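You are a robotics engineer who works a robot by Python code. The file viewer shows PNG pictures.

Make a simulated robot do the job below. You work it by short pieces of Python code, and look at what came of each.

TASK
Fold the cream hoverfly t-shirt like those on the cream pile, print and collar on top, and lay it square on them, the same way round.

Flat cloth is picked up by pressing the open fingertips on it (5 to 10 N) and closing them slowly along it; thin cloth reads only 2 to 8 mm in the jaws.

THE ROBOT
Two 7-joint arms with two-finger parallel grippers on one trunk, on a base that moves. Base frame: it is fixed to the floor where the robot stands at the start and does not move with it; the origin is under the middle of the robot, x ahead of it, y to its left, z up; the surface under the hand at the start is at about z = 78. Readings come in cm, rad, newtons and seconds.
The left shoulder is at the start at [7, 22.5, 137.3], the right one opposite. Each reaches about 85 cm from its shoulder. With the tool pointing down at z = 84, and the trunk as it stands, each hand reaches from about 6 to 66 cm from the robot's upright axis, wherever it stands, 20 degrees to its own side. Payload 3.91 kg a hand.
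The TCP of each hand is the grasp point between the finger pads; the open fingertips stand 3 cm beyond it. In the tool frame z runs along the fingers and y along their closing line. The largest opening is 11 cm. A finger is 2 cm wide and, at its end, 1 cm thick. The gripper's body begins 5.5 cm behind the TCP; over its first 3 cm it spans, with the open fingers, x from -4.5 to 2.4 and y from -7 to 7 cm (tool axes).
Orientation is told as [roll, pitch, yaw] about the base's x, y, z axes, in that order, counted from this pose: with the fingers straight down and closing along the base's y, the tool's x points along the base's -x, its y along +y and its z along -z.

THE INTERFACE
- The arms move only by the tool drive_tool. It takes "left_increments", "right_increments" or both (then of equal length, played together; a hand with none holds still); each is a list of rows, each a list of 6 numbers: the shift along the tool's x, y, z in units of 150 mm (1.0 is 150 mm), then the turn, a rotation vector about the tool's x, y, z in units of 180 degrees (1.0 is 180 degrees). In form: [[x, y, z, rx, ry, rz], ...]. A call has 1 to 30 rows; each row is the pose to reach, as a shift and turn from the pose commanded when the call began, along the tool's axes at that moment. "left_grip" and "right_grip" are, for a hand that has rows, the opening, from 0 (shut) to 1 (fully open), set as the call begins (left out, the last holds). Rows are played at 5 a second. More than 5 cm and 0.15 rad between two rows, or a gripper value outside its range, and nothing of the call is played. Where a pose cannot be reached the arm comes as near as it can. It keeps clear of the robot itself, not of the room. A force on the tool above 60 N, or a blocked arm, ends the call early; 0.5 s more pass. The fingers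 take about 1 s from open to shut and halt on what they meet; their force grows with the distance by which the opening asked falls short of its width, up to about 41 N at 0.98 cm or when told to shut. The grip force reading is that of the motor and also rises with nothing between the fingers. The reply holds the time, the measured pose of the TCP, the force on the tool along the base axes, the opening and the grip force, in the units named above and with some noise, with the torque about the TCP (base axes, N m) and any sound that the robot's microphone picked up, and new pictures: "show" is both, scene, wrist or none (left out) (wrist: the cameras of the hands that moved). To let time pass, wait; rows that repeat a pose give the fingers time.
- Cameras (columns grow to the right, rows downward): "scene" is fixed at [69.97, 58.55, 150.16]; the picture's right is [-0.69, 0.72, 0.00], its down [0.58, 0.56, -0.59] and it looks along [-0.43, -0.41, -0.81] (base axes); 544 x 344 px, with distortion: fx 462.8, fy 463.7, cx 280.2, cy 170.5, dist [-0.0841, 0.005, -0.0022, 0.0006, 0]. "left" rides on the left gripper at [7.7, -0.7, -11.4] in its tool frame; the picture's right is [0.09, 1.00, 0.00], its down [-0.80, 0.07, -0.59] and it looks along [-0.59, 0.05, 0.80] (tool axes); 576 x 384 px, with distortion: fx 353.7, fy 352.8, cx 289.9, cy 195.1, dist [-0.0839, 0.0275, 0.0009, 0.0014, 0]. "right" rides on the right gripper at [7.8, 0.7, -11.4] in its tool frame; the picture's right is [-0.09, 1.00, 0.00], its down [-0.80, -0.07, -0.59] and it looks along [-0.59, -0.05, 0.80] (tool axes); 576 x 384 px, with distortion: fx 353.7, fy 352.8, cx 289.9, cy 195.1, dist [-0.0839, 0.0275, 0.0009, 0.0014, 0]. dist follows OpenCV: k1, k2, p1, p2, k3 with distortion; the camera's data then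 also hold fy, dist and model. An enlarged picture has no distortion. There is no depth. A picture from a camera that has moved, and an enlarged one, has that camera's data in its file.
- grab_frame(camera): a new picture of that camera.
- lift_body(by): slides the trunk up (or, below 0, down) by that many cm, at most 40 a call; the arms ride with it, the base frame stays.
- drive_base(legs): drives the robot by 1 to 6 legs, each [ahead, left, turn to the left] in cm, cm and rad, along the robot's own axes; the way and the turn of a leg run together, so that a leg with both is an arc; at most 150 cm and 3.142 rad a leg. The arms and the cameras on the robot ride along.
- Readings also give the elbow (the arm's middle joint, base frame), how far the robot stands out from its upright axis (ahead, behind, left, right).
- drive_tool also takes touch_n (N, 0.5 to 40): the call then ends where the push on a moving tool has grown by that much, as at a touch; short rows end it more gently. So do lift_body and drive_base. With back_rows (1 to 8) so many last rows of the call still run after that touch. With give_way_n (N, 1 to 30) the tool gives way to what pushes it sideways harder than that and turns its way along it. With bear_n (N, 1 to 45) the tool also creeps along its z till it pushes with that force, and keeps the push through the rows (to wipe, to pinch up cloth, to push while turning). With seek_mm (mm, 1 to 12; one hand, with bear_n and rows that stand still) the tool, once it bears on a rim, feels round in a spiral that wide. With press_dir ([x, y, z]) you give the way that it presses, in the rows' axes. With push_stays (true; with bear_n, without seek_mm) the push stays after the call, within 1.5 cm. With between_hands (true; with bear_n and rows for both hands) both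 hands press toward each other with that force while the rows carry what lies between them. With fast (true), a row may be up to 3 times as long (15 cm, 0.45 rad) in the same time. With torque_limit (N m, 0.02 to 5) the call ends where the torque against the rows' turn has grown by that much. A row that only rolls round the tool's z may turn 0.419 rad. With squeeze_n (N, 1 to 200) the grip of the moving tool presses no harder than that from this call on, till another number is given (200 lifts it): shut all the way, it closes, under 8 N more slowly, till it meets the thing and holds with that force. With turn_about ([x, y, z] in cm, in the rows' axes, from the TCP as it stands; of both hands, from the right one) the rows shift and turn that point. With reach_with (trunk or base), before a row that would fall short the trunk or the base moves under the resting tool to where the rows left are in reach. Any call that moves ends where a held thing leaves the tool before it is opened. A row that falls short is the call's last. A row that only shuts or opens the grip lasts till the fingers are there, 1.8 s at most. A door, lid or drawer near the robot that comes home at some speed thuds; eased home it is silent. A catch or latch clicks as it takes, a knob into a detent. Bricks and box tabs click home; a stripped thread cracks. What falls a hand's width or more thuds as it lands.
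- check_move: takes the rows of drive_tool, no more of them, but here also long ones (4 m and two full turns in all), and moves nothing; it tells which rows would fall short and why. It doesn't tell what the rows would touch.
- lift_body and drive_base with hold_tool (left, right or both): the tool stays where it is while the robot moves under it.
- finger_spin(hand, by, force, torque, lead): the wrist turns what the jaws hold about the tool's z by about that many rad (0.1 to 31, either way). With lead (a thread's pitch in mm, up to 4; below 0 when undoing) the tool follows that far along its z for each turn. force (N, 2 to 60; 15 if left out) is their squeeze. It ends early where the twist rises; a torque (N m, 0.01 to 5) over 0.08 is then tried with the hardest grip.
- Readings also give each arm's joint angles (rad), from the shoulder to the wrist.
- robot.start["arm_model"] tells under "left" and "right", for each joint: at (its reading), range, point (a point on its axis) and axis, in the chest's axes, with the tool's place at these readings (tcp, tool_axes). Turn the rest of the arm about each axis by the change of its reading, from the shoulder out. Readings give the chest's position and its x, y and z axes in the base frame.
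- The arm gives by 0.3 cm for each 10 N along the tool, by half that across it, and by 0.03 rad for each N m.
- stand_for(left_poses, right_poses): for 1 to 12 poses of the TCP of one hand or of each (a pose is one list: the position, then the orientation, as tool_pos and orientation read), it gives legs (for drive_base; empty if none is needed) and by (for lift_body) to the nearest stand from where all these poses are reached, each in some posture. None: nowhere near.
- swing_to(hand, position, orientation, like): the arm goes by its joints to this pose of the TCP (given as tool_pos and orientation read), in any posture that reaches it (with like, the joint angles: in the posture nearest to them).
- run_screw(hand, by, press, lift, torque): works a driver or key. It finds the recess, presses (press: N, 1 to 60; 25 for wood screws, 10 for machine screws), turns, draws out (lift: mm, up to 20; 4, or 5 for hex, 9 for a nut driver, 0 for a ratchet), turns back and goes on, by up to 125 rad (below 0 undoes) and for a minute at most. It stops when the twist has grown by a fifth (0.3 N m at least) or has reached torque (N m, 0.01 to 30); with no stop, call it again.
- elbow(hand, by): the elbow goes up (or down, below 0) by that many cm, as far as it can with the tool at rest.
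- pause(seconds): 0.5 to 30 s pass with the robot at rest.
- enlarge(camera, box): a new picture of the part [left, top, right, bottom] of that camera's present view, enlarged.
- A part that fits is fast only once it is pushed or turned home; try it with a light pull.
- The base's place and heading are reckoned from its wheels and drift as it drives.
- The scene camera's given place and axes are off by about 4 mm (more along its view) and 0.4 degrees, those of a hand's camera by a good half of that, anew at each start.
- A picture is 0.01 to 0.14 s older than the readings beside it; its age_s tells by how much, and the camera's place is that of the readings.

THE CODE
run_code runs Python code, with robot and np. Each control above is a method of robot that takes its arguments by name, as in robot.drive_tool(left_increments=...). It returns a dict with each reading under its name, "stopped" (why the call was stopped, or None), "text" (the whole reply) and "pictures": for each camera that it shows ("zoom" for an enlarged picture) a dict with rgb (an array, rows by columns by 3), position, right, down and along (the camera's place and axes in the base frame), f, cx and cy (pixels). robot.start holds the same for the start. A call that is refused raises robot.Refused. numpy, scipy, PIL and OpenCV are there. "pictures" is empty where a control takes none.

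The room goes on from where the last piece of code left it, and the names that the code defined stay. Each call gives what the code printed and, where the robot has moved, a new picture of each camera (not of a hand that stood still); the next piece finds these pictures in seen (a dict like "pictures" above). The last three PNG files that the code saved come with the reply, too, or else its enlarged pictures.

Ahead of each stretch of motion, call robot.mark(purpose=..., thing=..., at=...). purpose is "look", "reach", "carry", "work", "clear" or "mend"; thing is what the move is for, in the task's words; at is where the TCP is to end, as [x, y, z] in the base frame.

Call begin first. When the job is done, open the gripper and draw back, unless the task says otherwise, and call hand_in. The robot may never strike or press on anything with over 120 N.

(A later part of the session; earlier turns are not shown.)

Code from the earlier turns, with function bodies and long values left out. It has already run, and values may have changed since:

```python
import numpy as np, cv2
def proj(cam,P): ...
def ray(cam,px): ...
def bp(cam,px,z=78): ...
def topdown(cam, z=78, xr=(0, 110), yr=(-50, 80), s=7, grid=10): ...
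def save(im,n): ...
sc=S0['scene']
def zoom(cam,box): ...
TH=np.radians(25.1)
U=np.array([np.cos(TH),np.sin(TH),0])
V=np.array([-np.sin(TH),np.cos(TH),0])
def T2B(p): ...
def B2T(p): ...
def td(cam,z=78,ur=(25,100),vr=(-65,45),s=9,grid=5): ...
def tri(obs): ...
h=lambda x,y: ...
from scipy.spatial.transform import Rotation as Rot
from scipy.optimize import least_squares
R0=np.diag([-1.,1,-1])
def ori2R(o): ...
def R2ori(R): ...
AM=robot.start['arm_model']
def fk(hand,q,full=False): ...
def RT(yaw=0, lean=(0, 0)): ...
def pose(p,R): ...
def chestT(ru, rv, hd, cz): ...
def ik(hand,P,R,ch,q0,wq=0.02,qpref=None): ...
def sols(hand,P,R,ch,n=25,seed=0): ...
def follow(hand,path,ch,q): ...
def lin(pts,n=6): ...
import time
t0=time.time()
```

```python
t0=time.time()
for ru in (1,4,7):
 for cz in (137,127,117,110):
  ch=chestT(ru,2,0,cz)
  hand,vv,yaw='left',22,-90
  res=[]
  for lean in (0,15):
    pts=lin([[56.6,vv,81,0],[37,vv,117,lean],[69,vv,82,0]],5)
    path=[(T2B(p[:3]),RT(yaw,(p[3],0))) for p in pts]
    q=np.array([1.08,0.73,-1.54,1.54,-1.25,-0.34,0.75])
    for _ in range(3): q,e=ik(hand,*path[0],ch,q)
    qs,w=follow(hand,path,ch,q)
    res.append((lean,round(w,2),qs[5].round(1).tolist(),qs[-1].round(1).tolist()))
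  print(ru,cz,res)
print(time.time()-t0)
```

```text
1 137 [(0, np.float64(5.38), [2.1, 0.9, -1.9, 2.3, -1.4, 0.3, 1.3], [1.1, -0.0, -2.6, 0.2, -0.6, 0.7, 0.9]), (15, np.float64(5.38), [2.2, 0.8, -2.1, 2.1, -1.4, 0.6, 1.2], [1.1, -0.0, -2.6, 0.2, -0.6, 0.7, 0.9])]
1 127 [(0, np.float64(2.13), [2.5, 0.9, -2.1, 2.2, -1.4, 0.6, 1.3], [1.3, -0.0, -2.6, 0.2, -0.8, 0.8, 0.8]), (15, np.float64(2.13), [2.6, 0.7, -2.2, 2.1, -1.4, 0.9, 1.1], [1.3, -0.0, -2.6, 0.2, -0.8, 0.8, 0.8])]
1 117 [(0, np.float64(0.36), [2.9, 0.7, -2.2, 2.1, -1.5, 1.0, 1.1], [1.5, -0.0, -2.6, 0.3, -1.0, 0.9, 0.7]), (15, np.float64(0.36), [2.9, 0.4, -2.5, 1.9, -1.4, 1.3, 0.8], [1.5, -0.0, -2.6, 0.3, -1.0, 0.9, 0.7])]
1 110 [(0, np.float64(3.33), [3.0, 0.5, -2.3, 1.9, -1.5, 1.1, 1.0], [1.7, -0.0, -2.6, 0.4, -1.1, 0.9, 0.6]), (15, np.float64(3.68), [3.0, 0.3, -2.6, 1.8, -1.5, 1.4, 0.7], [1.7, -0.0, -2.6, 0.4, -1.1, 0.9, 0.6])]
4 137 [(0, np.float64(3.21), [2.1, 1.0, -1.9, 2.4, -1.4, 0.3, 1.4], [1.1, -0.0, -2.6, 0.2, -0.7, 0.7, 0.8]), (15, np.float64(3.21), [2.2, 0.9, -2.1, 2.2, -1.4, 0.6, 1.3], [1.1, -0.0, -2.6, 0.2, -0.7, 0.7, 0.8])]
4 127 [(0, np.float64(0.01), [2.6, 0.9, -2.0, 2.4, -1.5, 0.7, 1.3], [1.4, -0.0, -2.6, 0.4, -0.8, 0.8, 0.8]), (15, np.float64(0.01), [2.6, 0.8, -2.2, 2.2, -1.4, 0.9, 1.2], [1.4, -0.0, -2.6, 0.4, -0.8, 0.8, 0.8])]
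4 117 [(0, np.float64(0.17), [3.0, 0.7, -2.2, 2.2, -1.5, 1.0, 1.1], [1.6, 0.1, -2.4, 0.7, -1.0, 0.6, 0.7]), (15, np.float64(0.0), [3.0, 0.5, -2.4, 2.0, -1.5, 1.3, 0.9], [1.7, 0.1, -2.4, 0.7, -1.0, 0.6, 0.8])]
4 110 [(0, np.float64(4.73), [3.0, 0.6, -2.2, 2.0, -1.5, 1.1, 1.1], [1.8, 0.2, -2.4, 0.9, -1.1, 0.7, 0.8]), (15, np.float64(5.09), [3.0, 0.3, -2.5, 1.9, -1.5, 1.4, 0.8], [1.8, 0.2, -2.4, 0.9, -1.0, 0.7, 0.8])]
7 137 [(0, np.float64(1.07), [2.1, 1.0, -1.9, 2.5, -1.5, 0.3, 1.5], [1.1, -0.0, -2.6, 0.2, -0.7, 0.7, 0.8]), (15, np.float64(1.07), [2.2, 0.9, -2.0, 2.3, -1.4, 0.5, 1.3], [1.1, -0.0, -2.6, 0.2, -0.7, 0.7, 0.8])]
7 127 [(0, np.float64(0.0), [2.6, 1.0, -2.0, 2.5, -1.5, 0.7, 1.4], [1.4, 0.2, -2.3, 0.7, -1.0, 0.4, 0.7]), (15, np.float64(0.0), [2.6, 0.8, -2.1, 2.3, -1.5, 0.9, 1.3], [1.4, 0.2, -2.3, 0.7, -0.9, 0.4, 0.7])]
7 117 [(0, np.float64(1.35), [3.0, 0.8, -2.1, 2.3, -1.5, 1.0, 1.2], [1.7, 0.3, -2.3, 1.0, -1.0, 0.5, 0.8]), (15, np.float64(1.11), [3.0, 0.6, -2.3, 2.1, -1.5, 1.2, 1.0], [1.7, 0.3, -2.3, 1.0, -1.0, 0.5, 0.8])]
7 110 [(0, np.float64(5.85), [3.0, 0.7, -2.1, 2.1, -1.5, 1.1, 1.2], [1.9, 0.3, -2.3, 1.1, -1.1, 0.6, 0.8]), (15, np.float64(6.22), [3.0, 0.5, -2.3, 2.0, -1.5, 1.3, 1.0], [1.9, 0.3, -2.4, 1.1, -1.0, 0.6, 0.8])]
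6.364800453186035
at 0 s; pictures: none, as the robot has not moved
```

```python
from scipy.spatial.transform import Slerp
from scipy.interpolate import CubicSpline, PchipInterpolator
last=robot.start
def brief(r):
    out=[f"t={r['time']} stopped={r['stopped']}"]
    for hn in ('left','right'):
        out.append(f" {hn}: T{B2T(r[hn+'_tool_pos']).round(2).tolist()} ori{np.round(r[hn+'_orientation'],2).tolist()} F{np.round(B2T(r[hn+'_contact_force']),1).tolist()} gap {r[hn+'_finger_gap']} gf {r[hn+'_grasp_force']} q{np.round(r[hn+'_joint angles'],2).tolist()} el{B2T(r[hn+'_elbow']).round(0).tolist()}")
    x,y,hd=r['robot x, y, heading']; out.append(f" base T{B2T([x,y,0])[:2].round(1).tolist()} hd {np.degrees(hd-TH):.1f} chest z {r['chest position'][2]}")
    print('\n'.join(out))
def upd(r,quiet=False):
    global last
    last=r
    if not quiet: brief(r)
    return r
def cur(hn): return B2T(last[hn+'_tool_pos']),ori2R(last[hn+'_orientation'])
def rows(hn,poses):
    p0,Rr0=cur(hn); out=[]
    for p,R in poses:
        d=Rr0.T@T2B(np.array(p)-p0); rv=Rot.from_matrix(Rr0.T@R).as_rotvec()
        out.append([float(x) for x in np.r_[d/15,rv/np.pi]])
    return out
def ease(n):
    t=np.arange(1,n+1)/n; return 0.5*t+0.5*(3*t**2-2*t**3)
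def path(hn,wps,n,knots=None,start=None):
    # smooth path from the present pose through (p,R) waypoints, n rows
    p0,Rr0=start or cur(hn); P=np.array([p0]+[np.array(w[0],float) for w in wps]); Rs=[Rr0]+[w[1] for w in wps]
    if knots is None:
        d=[max(np.linalg.norm(P[i+1]-P[i]),33*Rot.from_matrix(Rs[i].T@Rs[i+1]).magnitude(),1e-3) for i in range(len(wps))]
        knots=np.r_[0,np.cumsum(d)]/np.sum(d)
    s=np.clip(ease(n),0,1); pp=PchipInterpolator(knots,P)(s); rr=Slerp(knots,Rot.from_matrix(np.array(Rs)))(s).as_matrix()
    return list(zip(pp,rr))
def go(L=None,R=None,check=False,quiet=False,**kw):
    a={}
    if L is not None: a['left_increments']=rows('left',L)
    if R is not None: a['right_increments']=rows('right',R)
    if check:
        r=robot.check_move(**a); print(r['text']); return r
    return upd(robot.drive_tool(**a,**kw),quiet)
def leg_to(u,v,hd):
    x,y,h0=last['robot x, y, heading']; d=T2B([u,v,0])[:2]-np.array([x,y]); th=TH+np.radians(hd)-h0
    c,s=np.cos(h0),np.sin(h0); d=np.array([c*d[0]+s*d[1],-s*d[0]+c*d[1]])
    if abs(th)>1e-3:
        M=np.array([[np.sin(th),-(1-np.cos(th))],[1-np.cos(th),np.sin(th)]])/th; d=np.linalg.solve(M,d)
    return [float(d[0]),float(d[1]),float(th)]
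def mark(purpose,thing,p): robot.mark(purpose=purpose,thing=thing,at=[float(x) for x in T2B(p)])
SH='cream hoverfly t-shirt'
mark('reach',SH,[56.6,22.5,81.5])
r=upd(robot.drive_base(legs=[leg_to(4.5,2,0)]))
```

```text
t=1.9 stopped=None
 left: T[35.03, 42.28, 102.34] ori[-0.0, 0.0, 0.45] F[0.9, -0.1, -0.1] gap 10.99 gf 0.1 q[-0.12, 1.84, -0.38, 2.18, -1.01, -0.05, 2.13] el[14.0, 54.0, 144.0]
 right: T[41.68, 8.27, 102.7] ori[0.0, 0.0, 0.45] F[0.4, 0.3, -0.6] gap 10.99 gf 0.2 q[0.15, -0.11, -0.78, 1.83, 0.08, -2.01, 0.71] el[18.0, -16.0, 108.0]
 base T[5.1, 2.5] hd 1.1 chest z 137.23
at 2 s; pictures: scene, right, left
```

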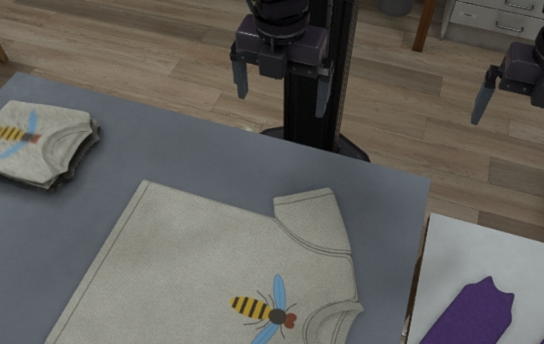

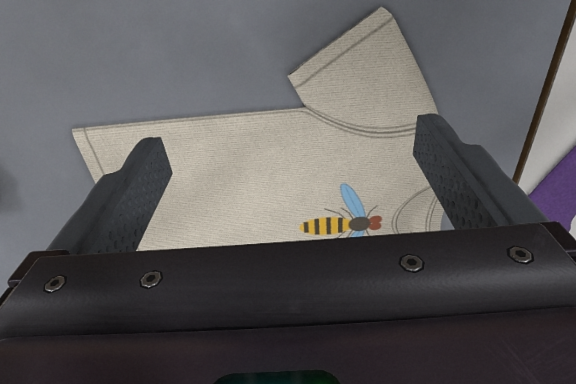

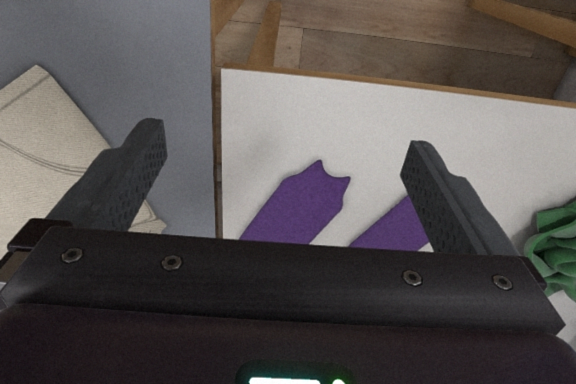

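```python
save(td(seen['right'],78.5,ur=(35,75),vr=(-25,35),s=15),'a.png')
L=path('left',[([56.8,22.5,99],RT(-90))],16); Rr=path('right',[([56.8,-15.3,99],RT(90))],16)
go(L,Rr,check=True)
def chest(): return np.array(last['chest position']),np.array(last['chest axes']).T
ch=chest()
for hn,pp,yaw in (('left',[56.8,22.5,99],-90),('right',[56.8,-15.3,99],90)):
    print(hn,[ (q.round(2).tolist(),B2T(ch[0]+ch[1]@fk(hn,q,True)[2][3]).round(0).tolist()) for q in sols(hn,T2B(pp),RT(yaw),ch,n=10)])
    qs,w=follow(hn,[(T2B(p),R) for p,R in (L if hn=='left' else Rr)],ch,np.array(last[hn+'_joint angles'])); print(qs[-1].round(2),w)
```

```text
right hand would fall short: row 3, 4, 5, 6, 7, 8, 9, 10, 11, 12, 13, 14, 15, 16 (row 3: the arm would meet the robot's body; short by 1.6 cm and 0.087 rad; another posture of the arm reaches the last pose; with reach_with the robot looks for a place from which the rows are in reach)
left [([1.47, 0.61, -1.81, 1.41, -1.26, -0.03, 0.79], [37.0, 41.0, 134.0]), ([0.31, -0.12, 0.12, 1.56, -0.49, -1.89, -1.2], [22.0, 21.0, 110.0])]
[-1.15  2.57  0.62  1.72 -0.73  0.23  1.08] 4.9166448519788295
right [([1.48, 0.59, -1.83, 1.44, -1.25, -0.03, 0.87], [38.0, -35.0, 134.0]), ([0.29, -0.12, 0.07, 1.58, -0.45, -1.9, -1.16], [22.0, -17.0, 109.0])]
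[ 0.28 -0.02 -0.11  1.6   0.05 -1.88 -1.49] 0.0023237554863652734
at 2 s; pictures: scene, a.png
```

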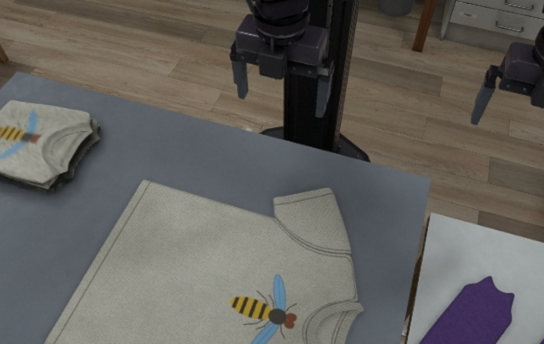

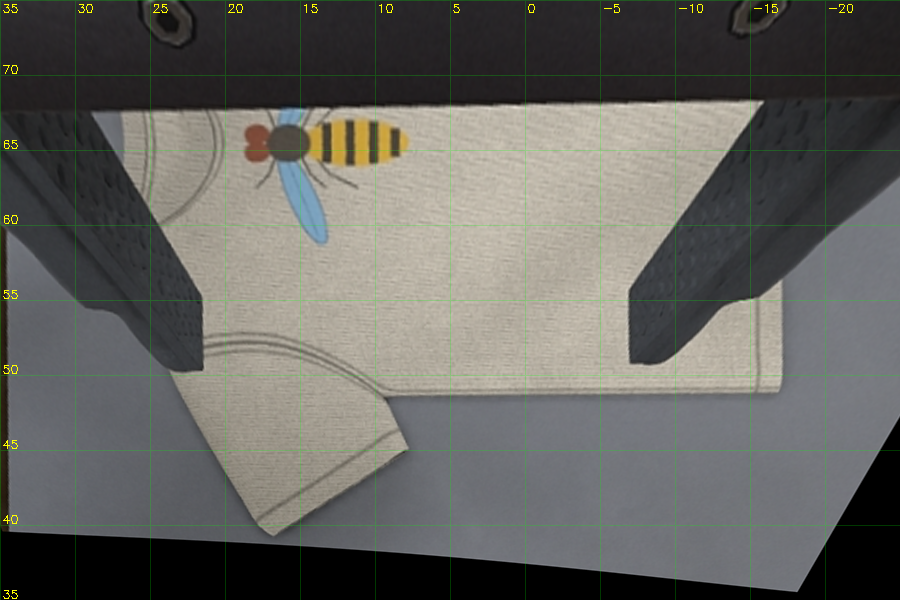

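```python
def swing(hn,p,R,like):
    return upd(robot.swing_to(hand=hn,position=[float(x) for x in T2B(p)],orientation=[float(x) for x in R2ori(R)],like=list(like)))
mark('reach',SH,[56.6,-14.8,81.5])
swing('right',[56.6,-14.8,101],RT(90),[1.48,0.59,-1.83,1.44,-1.25,-0.03,0.87])
mark('reach',SH,[56.5,22.7,81.5])
swing('left',[56.5,22.7,101],RT(-90),[1.47,0.61,-1.81,1.41,-1.26,-0.03,0.79])
upd(robot.lift_body(by=-11))
```

```text
t=6.0 stopped=None
 left: T[35.1, 42.4, 102.25] ori[-0.0, 0.0, 0.45] F[1.4, -0.5, -0.6] gap 10.99 gf 0.1 q[-0.11, 1.84, -0.39, 2.18, -1.0, -0.05, 2.12] el[14.0, 54.0, 144.0]
 right: T[56.58, -14.77, 100.99] ori[0.0, -0.0, 2.01] F[0.3, -0.5, 0.7] gap 10.99 gf 0.1 q[1.61, 0.59, -1.95, 1.52, -1.21, 0.04, 0.95] el[38.0, -35.0, 138.0]
 base T[5.1, 2.5] hd 1.1 chest z 137.26
t=10.4 stopped=None
 left: T[56.48, 22.72, 100.98] ori[0.0, 0.0, -1.13] F[0.4, 0.1, -0.4] gap 10.99 gf 0.1 q[1.5, 0.66, -1.78, 1.49, -1.32, -0.04, 0.82] el[36.0, 42.0, 135.0]
 right: T[56.6, -14.85, 100.97] ori[0.0, -0.0, 2.01] F[-0.7, -0.3, 1.0] gap 10.99 gf 0.1 q[1.62, 0.59, -1.97, 1.54, -1.2, 0.05, 0.96] el[38.0, -35.0, 138.0]
 base T[5.1, 2.5] hd 1.1 chest z 137.16
t=12.3 stopped=None
 left: T[56.44, 22.63, 90.1] ori[0.0, 0.0, -1.13] F[1.6, 0.5, -0.2] gap 10.99 gf 0.1 q[1.52, 0.65, -1.8, 1.5, -1.31, -0.03, 0.83] el[36.0, 42.0, 124.0]
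 right: T[56.52, -14.89, 90.07] ori[-0.0, -0.0, 2.01] F[0.6, 0.3, 0.3] gap 10.99 gf 0.0 q[1.62, 0.59, -1.96, 1.54, -1.21, 0.05, 0.96] el[38.0, -35.0, 127.0]
 base T[5.1, 2.5] hd 1.1 chest z 125.97
at 12 s; pictures: scene, right, left
```

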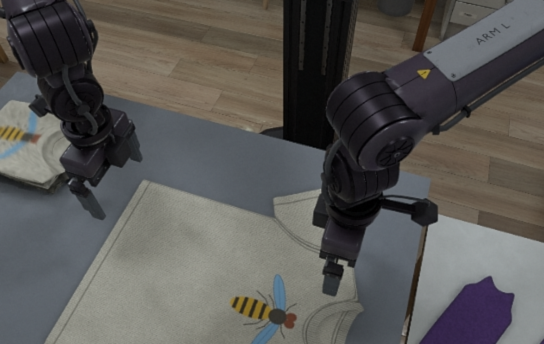

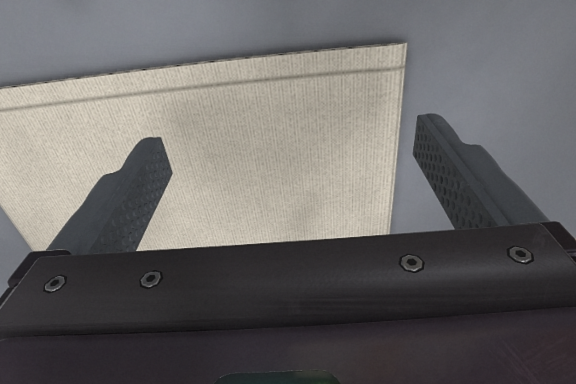

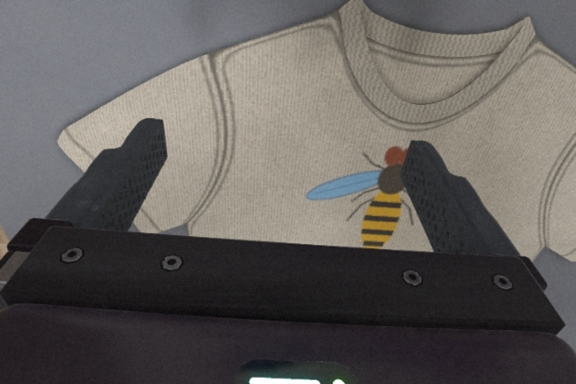

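```python
H1=dict(seen)
save(td(seen['left'],78.5,ur=(38,82),vr=(5,33),s=20),'a.png')
save(td(seen['right'],78.5,ur=(44,74),vr=(-22,0),s=26),'b.png')
def two(pts,vl,vr,yl=-90,yr=90):
    return [([p[0],vl+p[3],p[1]],RT(yl,(p[2],0))) for p in pts],[([p[0],vr+p[3],p[1]],RT(yr,(p[2],0))) for p in pts]
pts=lin([[56.5,81.3,0,0],[42,106,0,-1],[33,116.5,0,-1],[45,106,0,-1],[68,82.5,-10,-1]],7)
L,Rr=two(pts,22.7,-14.8)
go(L,Rr,check=True)
```

```text
every row is in reach
at 12 s; pictures: scene, a.png, b.png
```

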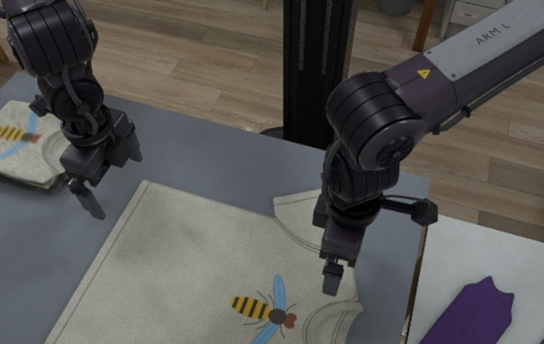

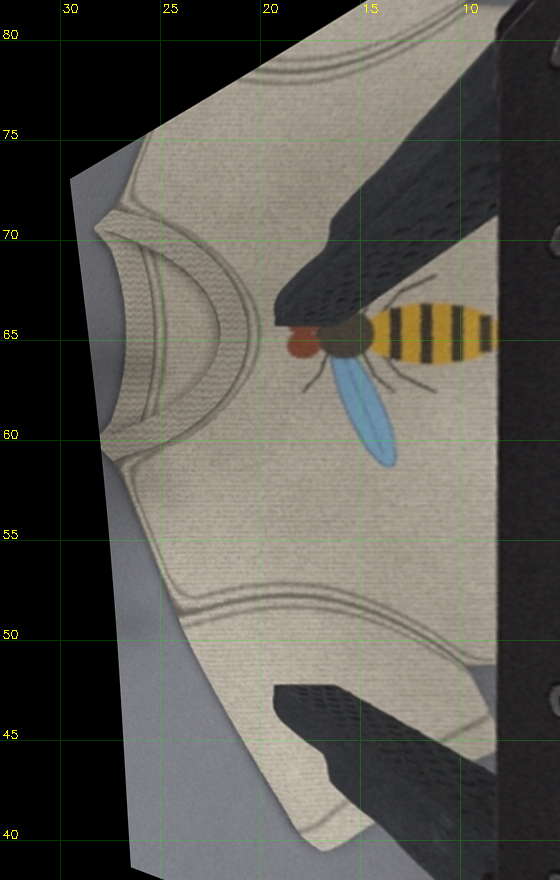

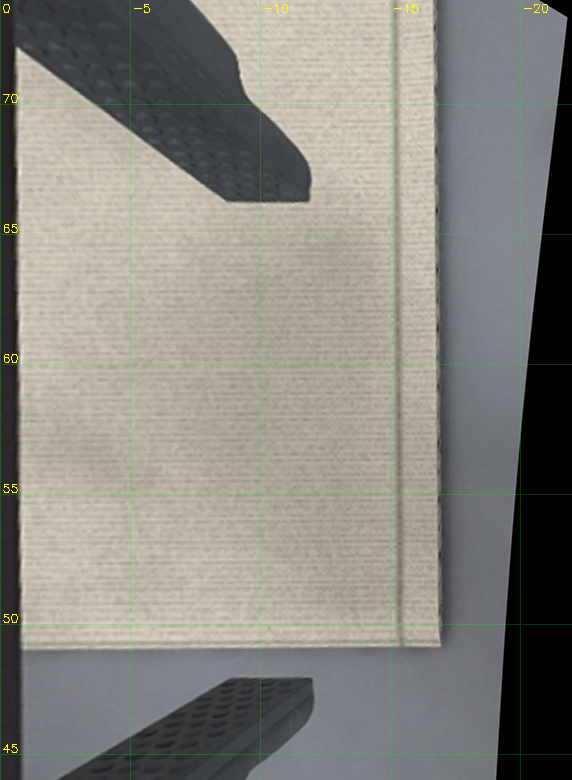

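```python
mark('reach',SH,[56.3,23.2,81.3])
go(path('left',[([56.3,23.2,82.3],RT(-90))],7),path('right',[([56.6,-14.7,82.3],RT(90))],7),left_grip=0.45,right_grip=0.45)
Z=[0,0,0,0,0,0]
r=upd(robot.drive_tool(left_increments=[Z]*6,right_increments=[Z]*6,bear_n=7)); print(r['text'])
```

```text
t=14.5 stopped=None
 left: T[56.29, 23.23, 82.2] ori[-0.0, 0.0, -1.14] F[1.0, -0.6, 0.2] gap 4.93 gf 0.0 q[1.38, 0.61, -1.84, 1.36, -1.16, -0.08, 0.74] el[36.0, 41.0, 120.0]
 right: T[56.66, -14.65, 82.21] ori[0.0, 0.0, 2.01] F[-0.1, -1.3, 1.5] gap 5.0 gf 0.0 q[1.47, 0.52, -2.0, 1.38, -1.08, -0.0, 0.9] el[39.0, -33.0, 122.0]
 base T[5.1, 2.5] hd 1.1 chest z 125.97
t=16.0 stopped=None
 left: T[56.37, 23.21, 81.24] ori[0.0, 0.0, -1.14] F[-0.7, -0.7, 7.8] gap 4.93 gf 0.0 q[1.35, 0.59, -1.85, 1.33, -1.14, -0.08, 0.72] el[36.0, 40.0, 120.0]
 right: T[56.64, -14.69, 81.53] ori[0.0, 0.0, 2.01] F[-0.3, -0.9, 1.4] gap 5.0 gf 0.1 q[1.45, 0.51, -2.0, 1.36, -1.07, -0.0, 0.89] el[39.0, -33.0, 122.0]
 base T[5.1, 2.5] hd 1.1 chest z 125.99
time: 16.0
left_tool_pos: [41.2, 44.93, 81.24]
left_orientation: [0.0, 0.0, -1.14]
left_contact_force: [-0.3, -0.9, 7.8]
left_mean force: [0.77, -0.35, 2.42]
left_moment: [-0.03, 0.31, -0.13]
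left_finger_gap: 4.93
left_grasp_force: 0.0
left_joint angles: [1.354, 0.593, -1.848, 1.333, -1.138, -0.084, 0.724]
left_elbow: [15.9, 51.9, 119.9]
right_tool_pos: [57.52, 10.72, 81.53]
right_orientation: [0.004, 0.0, 2.011]
right_contact_force: [0.1, -0.9, 1.4]
right_mean force: [0.31, -1.11, 1.41]
right_moment: [0.16, 0.16, 0.2]
right_finger_gap: 5.0
right_grasp_force: 0.1
right_joint angles: [1.45, 0.51, -2.002, 1.361, -1.072, -0.005, 0.888]
right_elbow: [49.4, -13.2, 121.9]
left joints allow a turn about the tool's z of: [4.014, -2.443]
right joints allow a turn about the tool's z of: [2.269, -4.189]
trunk travel left (down, up): [-75.8, 18.2]
robot x, y, heading: [3.53, 4.41, 0.458]
stands out: [58.0, 26.0, 45.0, 44.0]
chest position: [3.9, 4.09, 125.99]
chest axes: [[0.8987, 0.4386, -0.0039], [-0.4386, 0.8987, 0.0002], [0.0036, 0.0015, 1.0]]
at 16 s; pictures: scene, right, left
```

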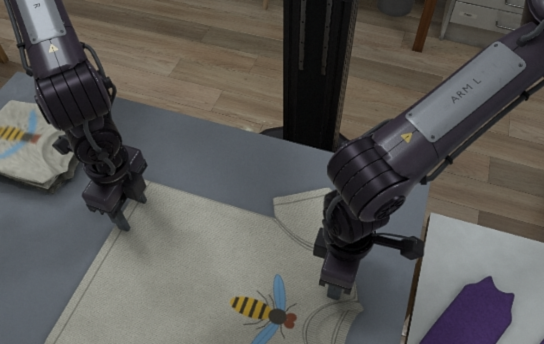

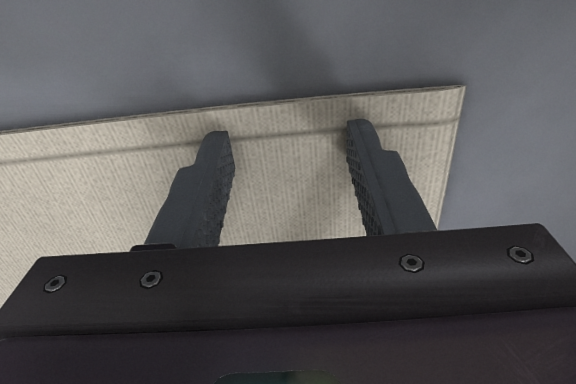

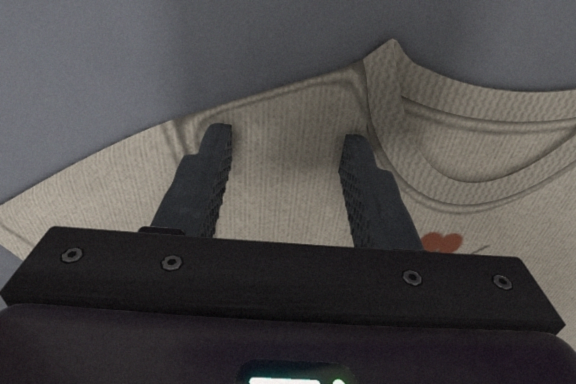

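```python
r=upd(robot.drive_tool(right_increments=[Z]*5,bear_n=7.5))
```

```text
t=17.1 stopped=None
 left: T[56.36, 23.21, 81.25] ori[0.0, -0.0, -1.14] F[-0.3, -0.6, 7.4] gap 4.93 gf 0.1 q[1.35, 0.59, -1.85, 1.33, -1.14, -0.08, 0.72] el[36.0, 40.0, 120.0]
 right: T[56.66, -14.66, 81.25] ori[0.0, 0.0, 2.01] F[-2.2, -1.5, 7.2] gap 5.0 gf 0.1 q[1.44, 0.5, -2.0, 1.35, -1.06, -0.01, 0.88] el[39.0, -33.0, 122.0]
 base T[5.1, 2.5] hd 1.1 chest z 125.99
at 17 s; pictures: scene
```

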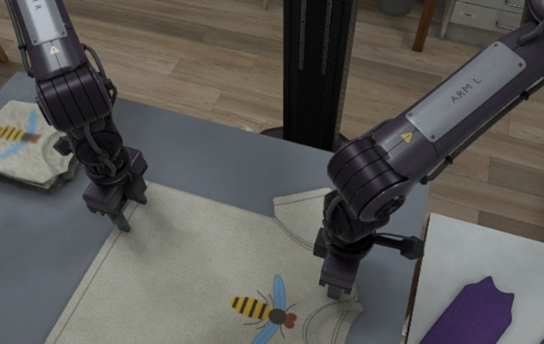

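```python
for g in (0.34,0.23,0.12):
    r=upd(robot.drive_tool(left_increments=[Z],right_increments=[Z],left_grip=g,right_grip=g,bear_n=7),quiet=True)
    print(r['time'],r['left_finger_gap'],r['right_finger_gap'],r['left_contact_force'],r['right_contact_force'],r['left_grasp_force'],r['right_grasp_force'])
r=upd(robot.drive_tool(left_increments=[Z]*3,right_increments=[Z]*3,left_grip=0,right_grip=0,bear_n=7))
```

```text
19.6 3.74 3.74 [1.5, -0.2, 5.9] [-0.2, -1.9, 7.6] 0.3 0.2
20.6 2.48 2.48 [1.6, 0.2, 7.5] [-1.4, -2.1, 7.0] 0.8 0.5
21.6 1.19 1.08 [0.3, -0.5, 7.8] [-0.5, -1.1, 5.9] 1.3 1.7
t=27.1 stopped=None
 left: T[56.37, 23.17, 81.26] ori[0.0, -0.01, -1.14] F[0.3, -0.9, 7.1] gap 0.45 gf 9.6 q[1.35, 0.6, -1.84, 1.33, -1.14, -0.08, 0.72] el[36.0, 40.0, 120.0]
 right: T[56.67, -14.58, 81.25] ori[0.0, 0.0, 2.01] F[-1.5, -1.5, 7.1] gap 0.38 gf 8.5 q[1.44, 0.5, -2.0, 1.35, -1.07, -0.01, 0.89] el[39.0, -33.0, 122.0]
 base T[5.1, 2.5] hd 1.1 chest z 125.98
at 27 s; pictures: scene, right, left
```

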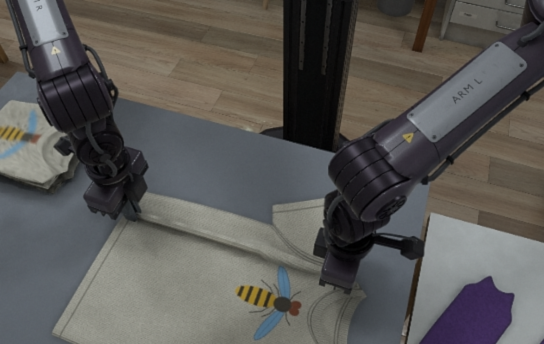

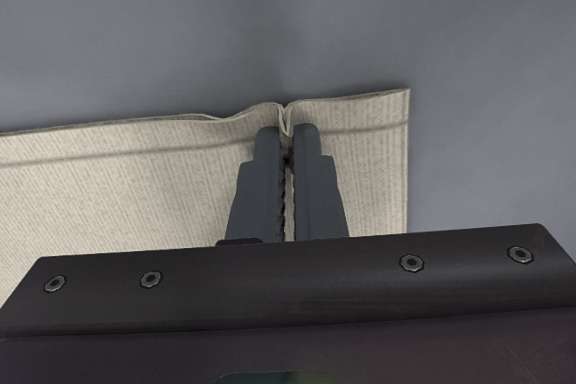

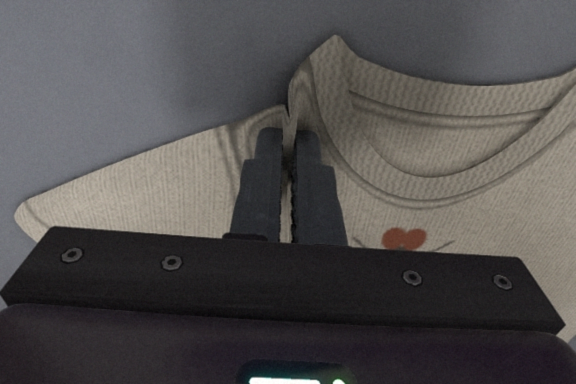

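```python
a=zoom('right',[200,70,380,190]); b=zoom('left',[200,60,380,180]); c=zoom('scene',[40,150,380,344])
save(np.hstack([a['rgb'],b['rgb']]),'a.png'); save(cv2.resize(c['rgb'],None,fx=2,fy=2,interpolation=cv2.INTER_CUBIC),'b.png')
```

```text
at 27 s; pictures: a.png, b.png
```

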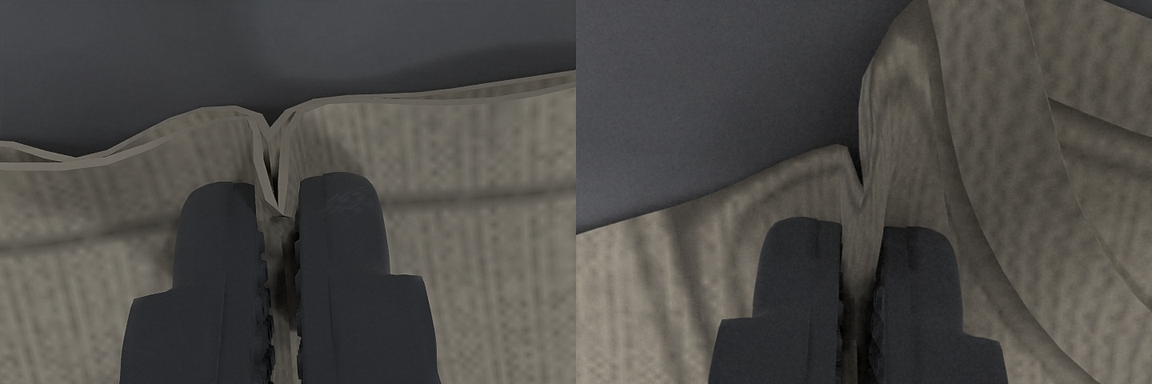

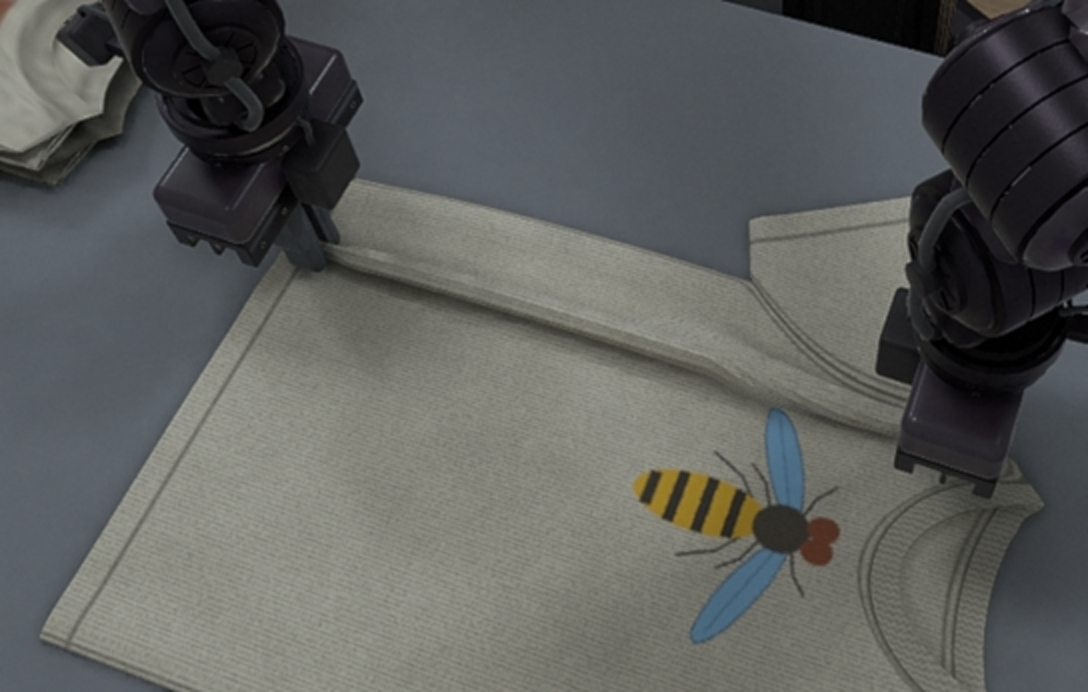

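```python
mark('work',SH,[33,4,116.5])
L,Rr=two([[56.2,86,0,0],[53,97,0,0]],23.3,-14.7)
go(path('left',L,10),path('right',Rr,10))
```

```text
t=29.6 stopped=None
 left: T[52.96, 23.25, 96.66] ori[-0.0, 0.0, -1.14] F[1.1, -1.3, -0.7] gap 0.42 gf 9.1 q[1.83, 0.73, -2.02, 1.76, -1.27, 0.14, 0.99] el[34.0, 44.0, 132.0]
 right: T[52.99, -14.77, 96.76] ori[0.0, -0.0, 2.0] F[-0.6, -0.2, 1.9] gap 0.38 gf 8.3 q[1.82, 0.67, -2.0, 1.78, -1.26, 0.13, 1.1] el[36.0, -37.0, 132.0]
 base T[5.1, 2.5] hd 1.1 chest z 126.3
at 30 s; pictures: scene, right, left
```

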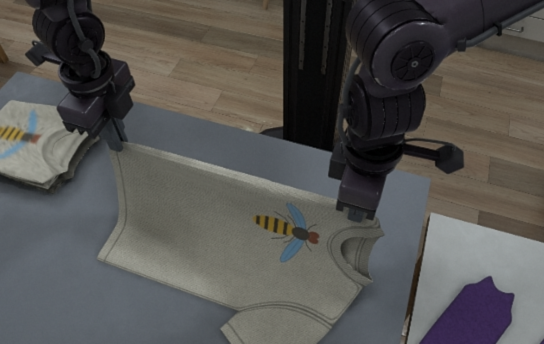

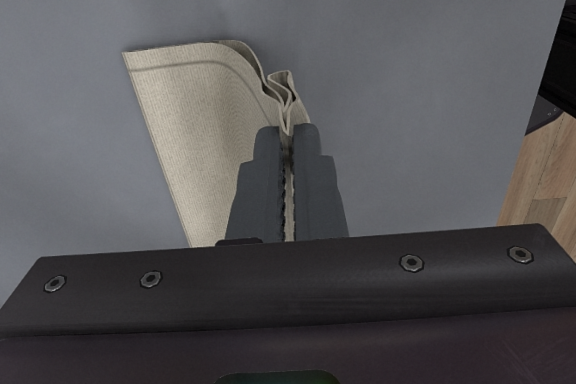

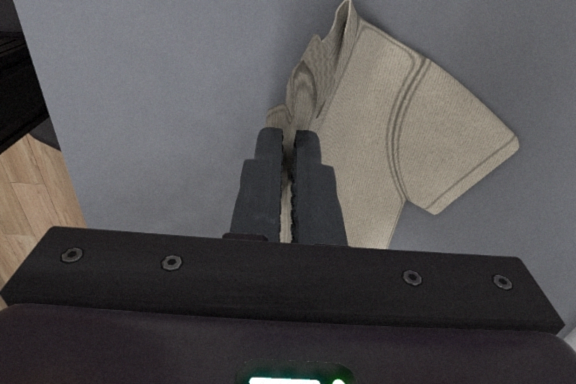

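```python
a=zoom('right',[190,25,370,145]); b=zoom('left',[210,0,420,140])
save(cv2.resize(a['rgb'],None,fx=1.6,fy=1.6,interpolation=cv2.INTER_CUBIC),'a.png'); save(cv2.resize(b['rgb'],None,fx=1.6,fy=1.6,interpolation=cv2.INTER_CUBIC),'b.png')
```

```text
at 31 s; pictures: a.png, b.png
```

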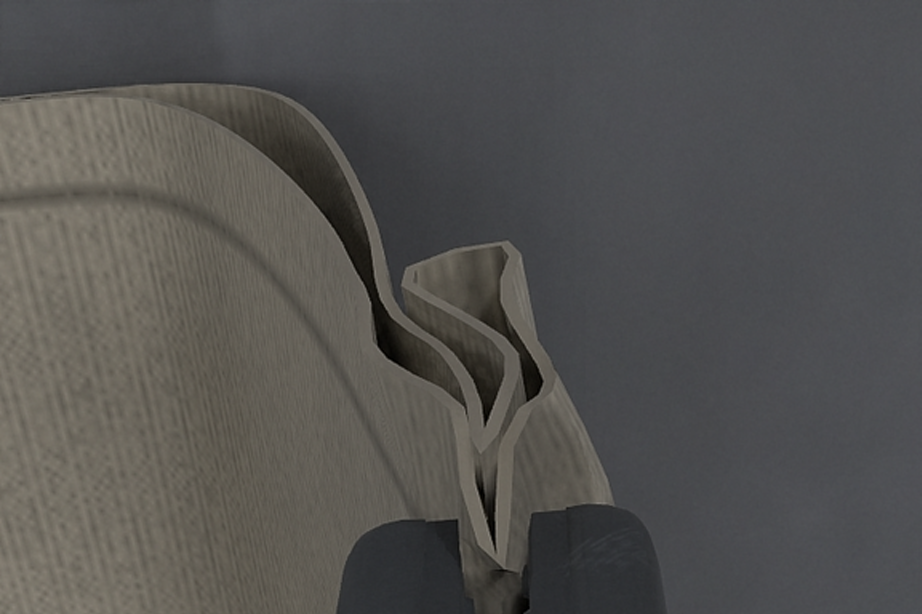

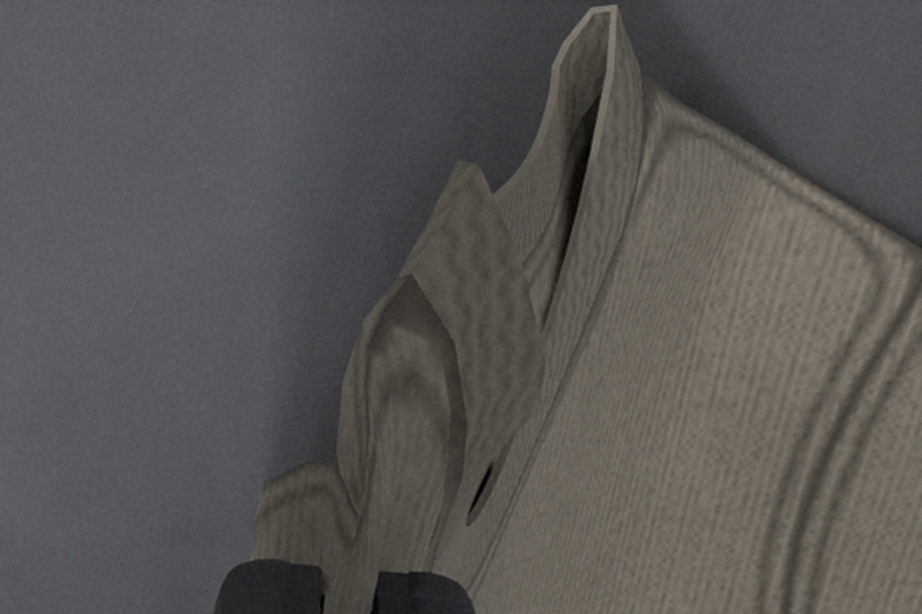

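```python
mark('work',SH,[33,3,116.5])
L,Rr=two([[45,107.5,0,-0.6],[33,116.5,0,-1]],23.3,-14.7)
go(path('left',L,16),path('right',Rr,16))
```

```text
t=34.3 stopped=None
 left: T[32.97, 22.22, 116.47] ori[-0.0, 0.0, -1.13] F[1.1, -0.3, -0.2] gap 0.42 gf 9.4 q[2.68, 1.0, -1.96, 2.52, -1.45, 0.79, 1.44] el[20.0, 49.0, 142.0]
 right: T[33.34, -15.7, 116.43] ori[0.0, -0.0, 2.0] F[1.1, 0.0, 0.5] gap 0.38 gf 8.7 q[2.57, 0.97, -1.83, 2.52, -1.46, 0.78, 1.54] el[23.0, -44.0, 142.0]
 base T[5.1, 2.5] hd 1.1 chest z 126.26
at 34 s; pictures: scene, right, left
```

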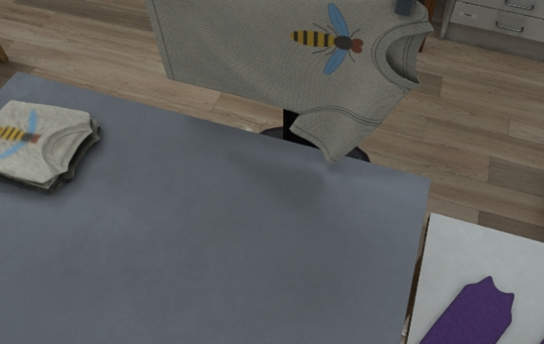

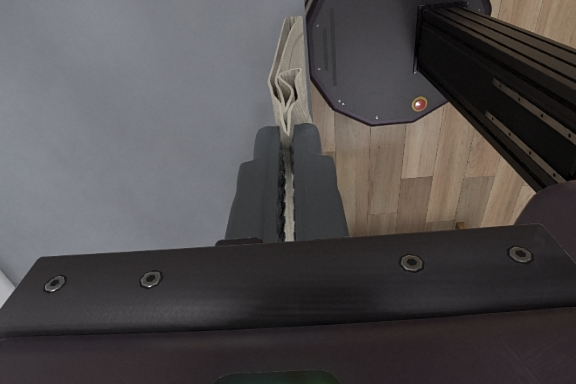

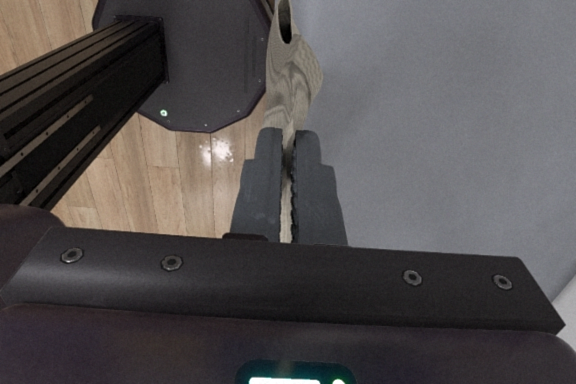

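```python
def bpu(cam,px,u):
    d=B2T(ray(cam,px)); c=B2T(cam['position']); t=(u-c[0])/d[:,0]; return c+d*t[:,None]
print(bpu(seen['scene'],[(331,163),(291,129),(169,79),(343,43),(418,83),(300,112)],33.2).round(1))
c=zoom('scene',[140,0,450,196]); save(cv2.resize(c['rgb'],None,fx=2,fy=2,interpolation=cv2.INTER_CUBIC),'b.png')
```

```text
[[ 33.2  15.3  78.2]
 [ 33.2   7.   85.1]
 [ 33.2 -17.3  90.6]
 [ 33.2  14.5 106.9]
 [ 33.2  26.6 102.6]
 [ 33.2   8.5  90.2]]
at 35 s; pictures: b.png
```

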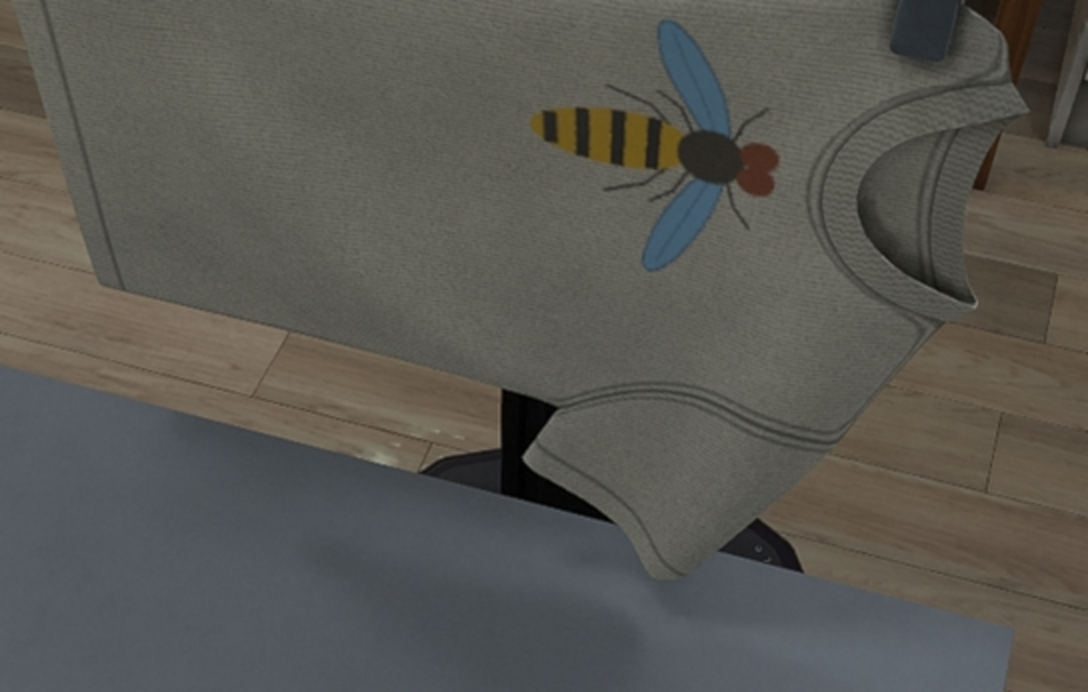

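```python
mark('work',SH,[68.5,3,82.3])
L,Rr=two([[35,113.3,0,-1],[40.5,111,0,-1],[47,105,0,-1]],23.3,-14.7)
go(path('left',L,12),path('right',Rr,12))
```

```text
t=38.2 stopped=None
 left: T[47.07, 22.26, 105.04] ori[0.0, 0.0, -1.13] F[0.7, -0.4, -0.2] gap 0.42 gf 9.9 q[2.27, 0.75, -2.23, 2.08, -1.2, 0.35, 1.22] el[30.0, 44.0, 140.0]
 right: T[46.94, -15.71, 104.95] ori[0.0, -0.0, 2.0] F[-0.3, -1.1, 0.6] gap 0.38 gf 8.6 q[2.29, 0.72, -2.24, 2.1, -1.17, 0.36, 1.3] el[31.0, -39.0, 141.0]
 base T[5.1, 2.5] hd 1.1 chest z 126.23
at 38 s; pictures: scene, right, left
```

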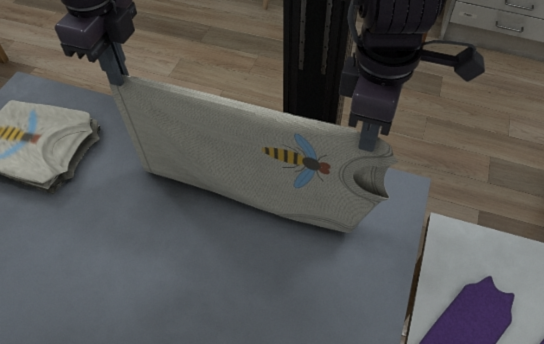

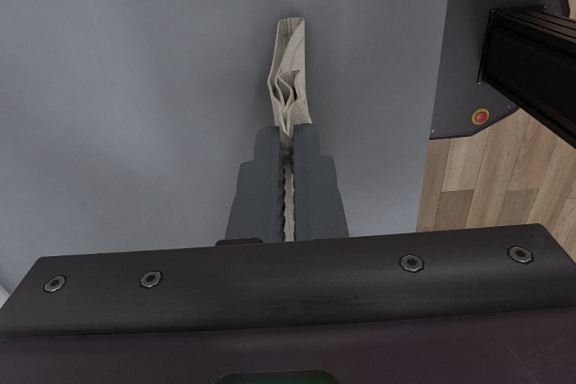

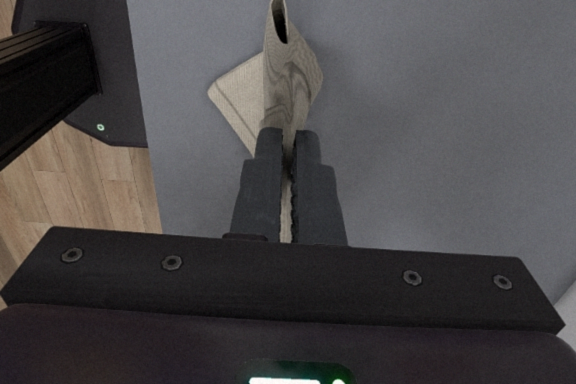

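```python
print(B2T(bp(seen['left'],[(208,92)],78.4)).round(1))
L,Rr=two([[50.5,102.4,0,-1],[60,93,-4,-1],[70,82.4,-12,-1]],23.3,-14.7)
PL,PR=path('left',L,18),path('right',Rr,18)
r=go(PL,PR,check=True)
if 'every row is in reach' in r['text']:
    mark('work',SH,[70,3,82.4]); go(PL,PR)
```

```text
[[38.7 15.6 78.4]]
every row is in reach
t=43.3 stopped=None
 left: T[69.99, 22.16, 82.43] ori[0.21, -0.0, -1.14] F[0.4, 0.4, 1.3] gap 0.42 gf 9.3 q[1.49, 0.27, -2.21, 0.87, -0.82, 0.19, 0.76] el[40.0, 32.0, 123.0]
 right: T[70.15, -15.58, 82.51] ori[-0.21, 0.0, 2.02] F[-0.3, -0.5, 0.8] gap 0.38 gf 8.7 q[1.49, 0.28, -2.19, 0.91, -0.84, 0.16, 0.79] el[41.0, -27.0, 123.0]
 base T[5.1, 2.5] hd 1.1 chest z 126.19
at 43 s; pictures: scene, right, left
```

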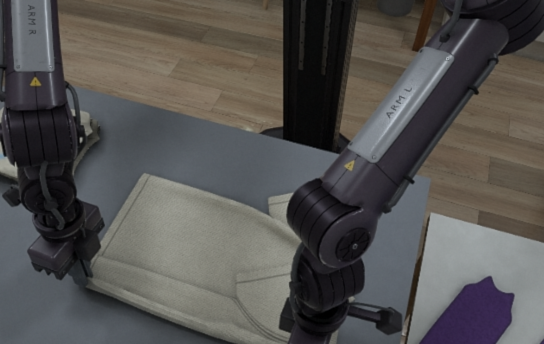

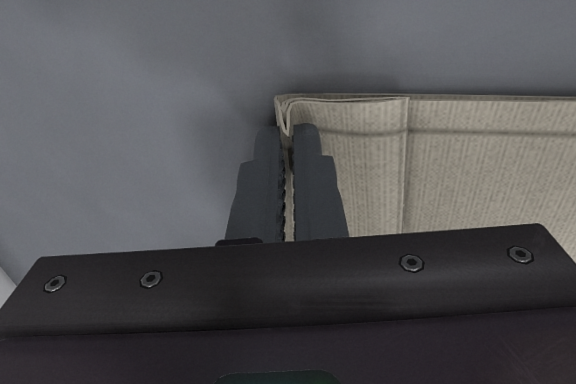

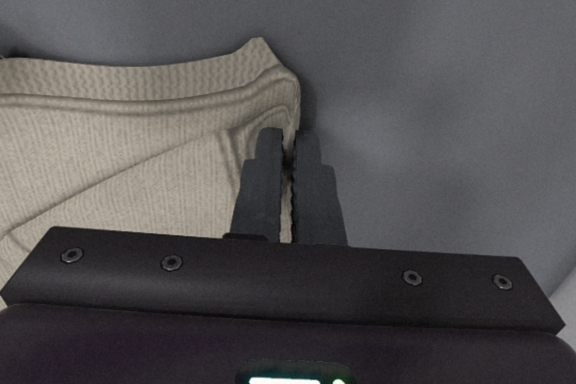

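```python
save(td(seen['scene'],78.6,ur=(32,82),vr=(-25,35),s=14),'a.png')
L,Rr=two([[71.2,82.4,-12,-1],[72.4,83.2,-12,-1],[72.6,87,-12,-1]],23.3,-14.7)
PL,PR=path('left',L,9,knots=[0,.35,.65,1]),path('right',Rr,9,knots=[0,.35,.65,1])
r=go(PL,PR,check=True)
if 'every row is in reach' in r['text']:
    mark('clear',SH,[72.6,3,87]); go(PL,PR,left_grip=0.3,right_grip=0.3)
```

```text
every row is in reach
t=46.2 stopped=None
 left: T[72.57, 22.4, 86.94] ori[0.21, 0.0, -1.13] F[0.6, -0.1, 0.1] gap 3.33 gf 0.0 q[1.52, 0.24, -2.12, 0.77, -0.94, 0.22, 0.66] el[41.0, 31.0, 124.0]
 right: T[72.52, -15.66, 86.92] ori[-0.21, 0.0, 2.01] F[0.4, -0.8, 1.1] gap 3.29 gf 0.0 q[1.53, 0.26, -2.12, 0.82, -0.95, 0.2, 0.72] el[42.0, -26.0, 124.0]
 base T[5.1, 2.5] hd 1.1 chest z 126.15
at 46 s; pictures: scene, right, left, a.png
```

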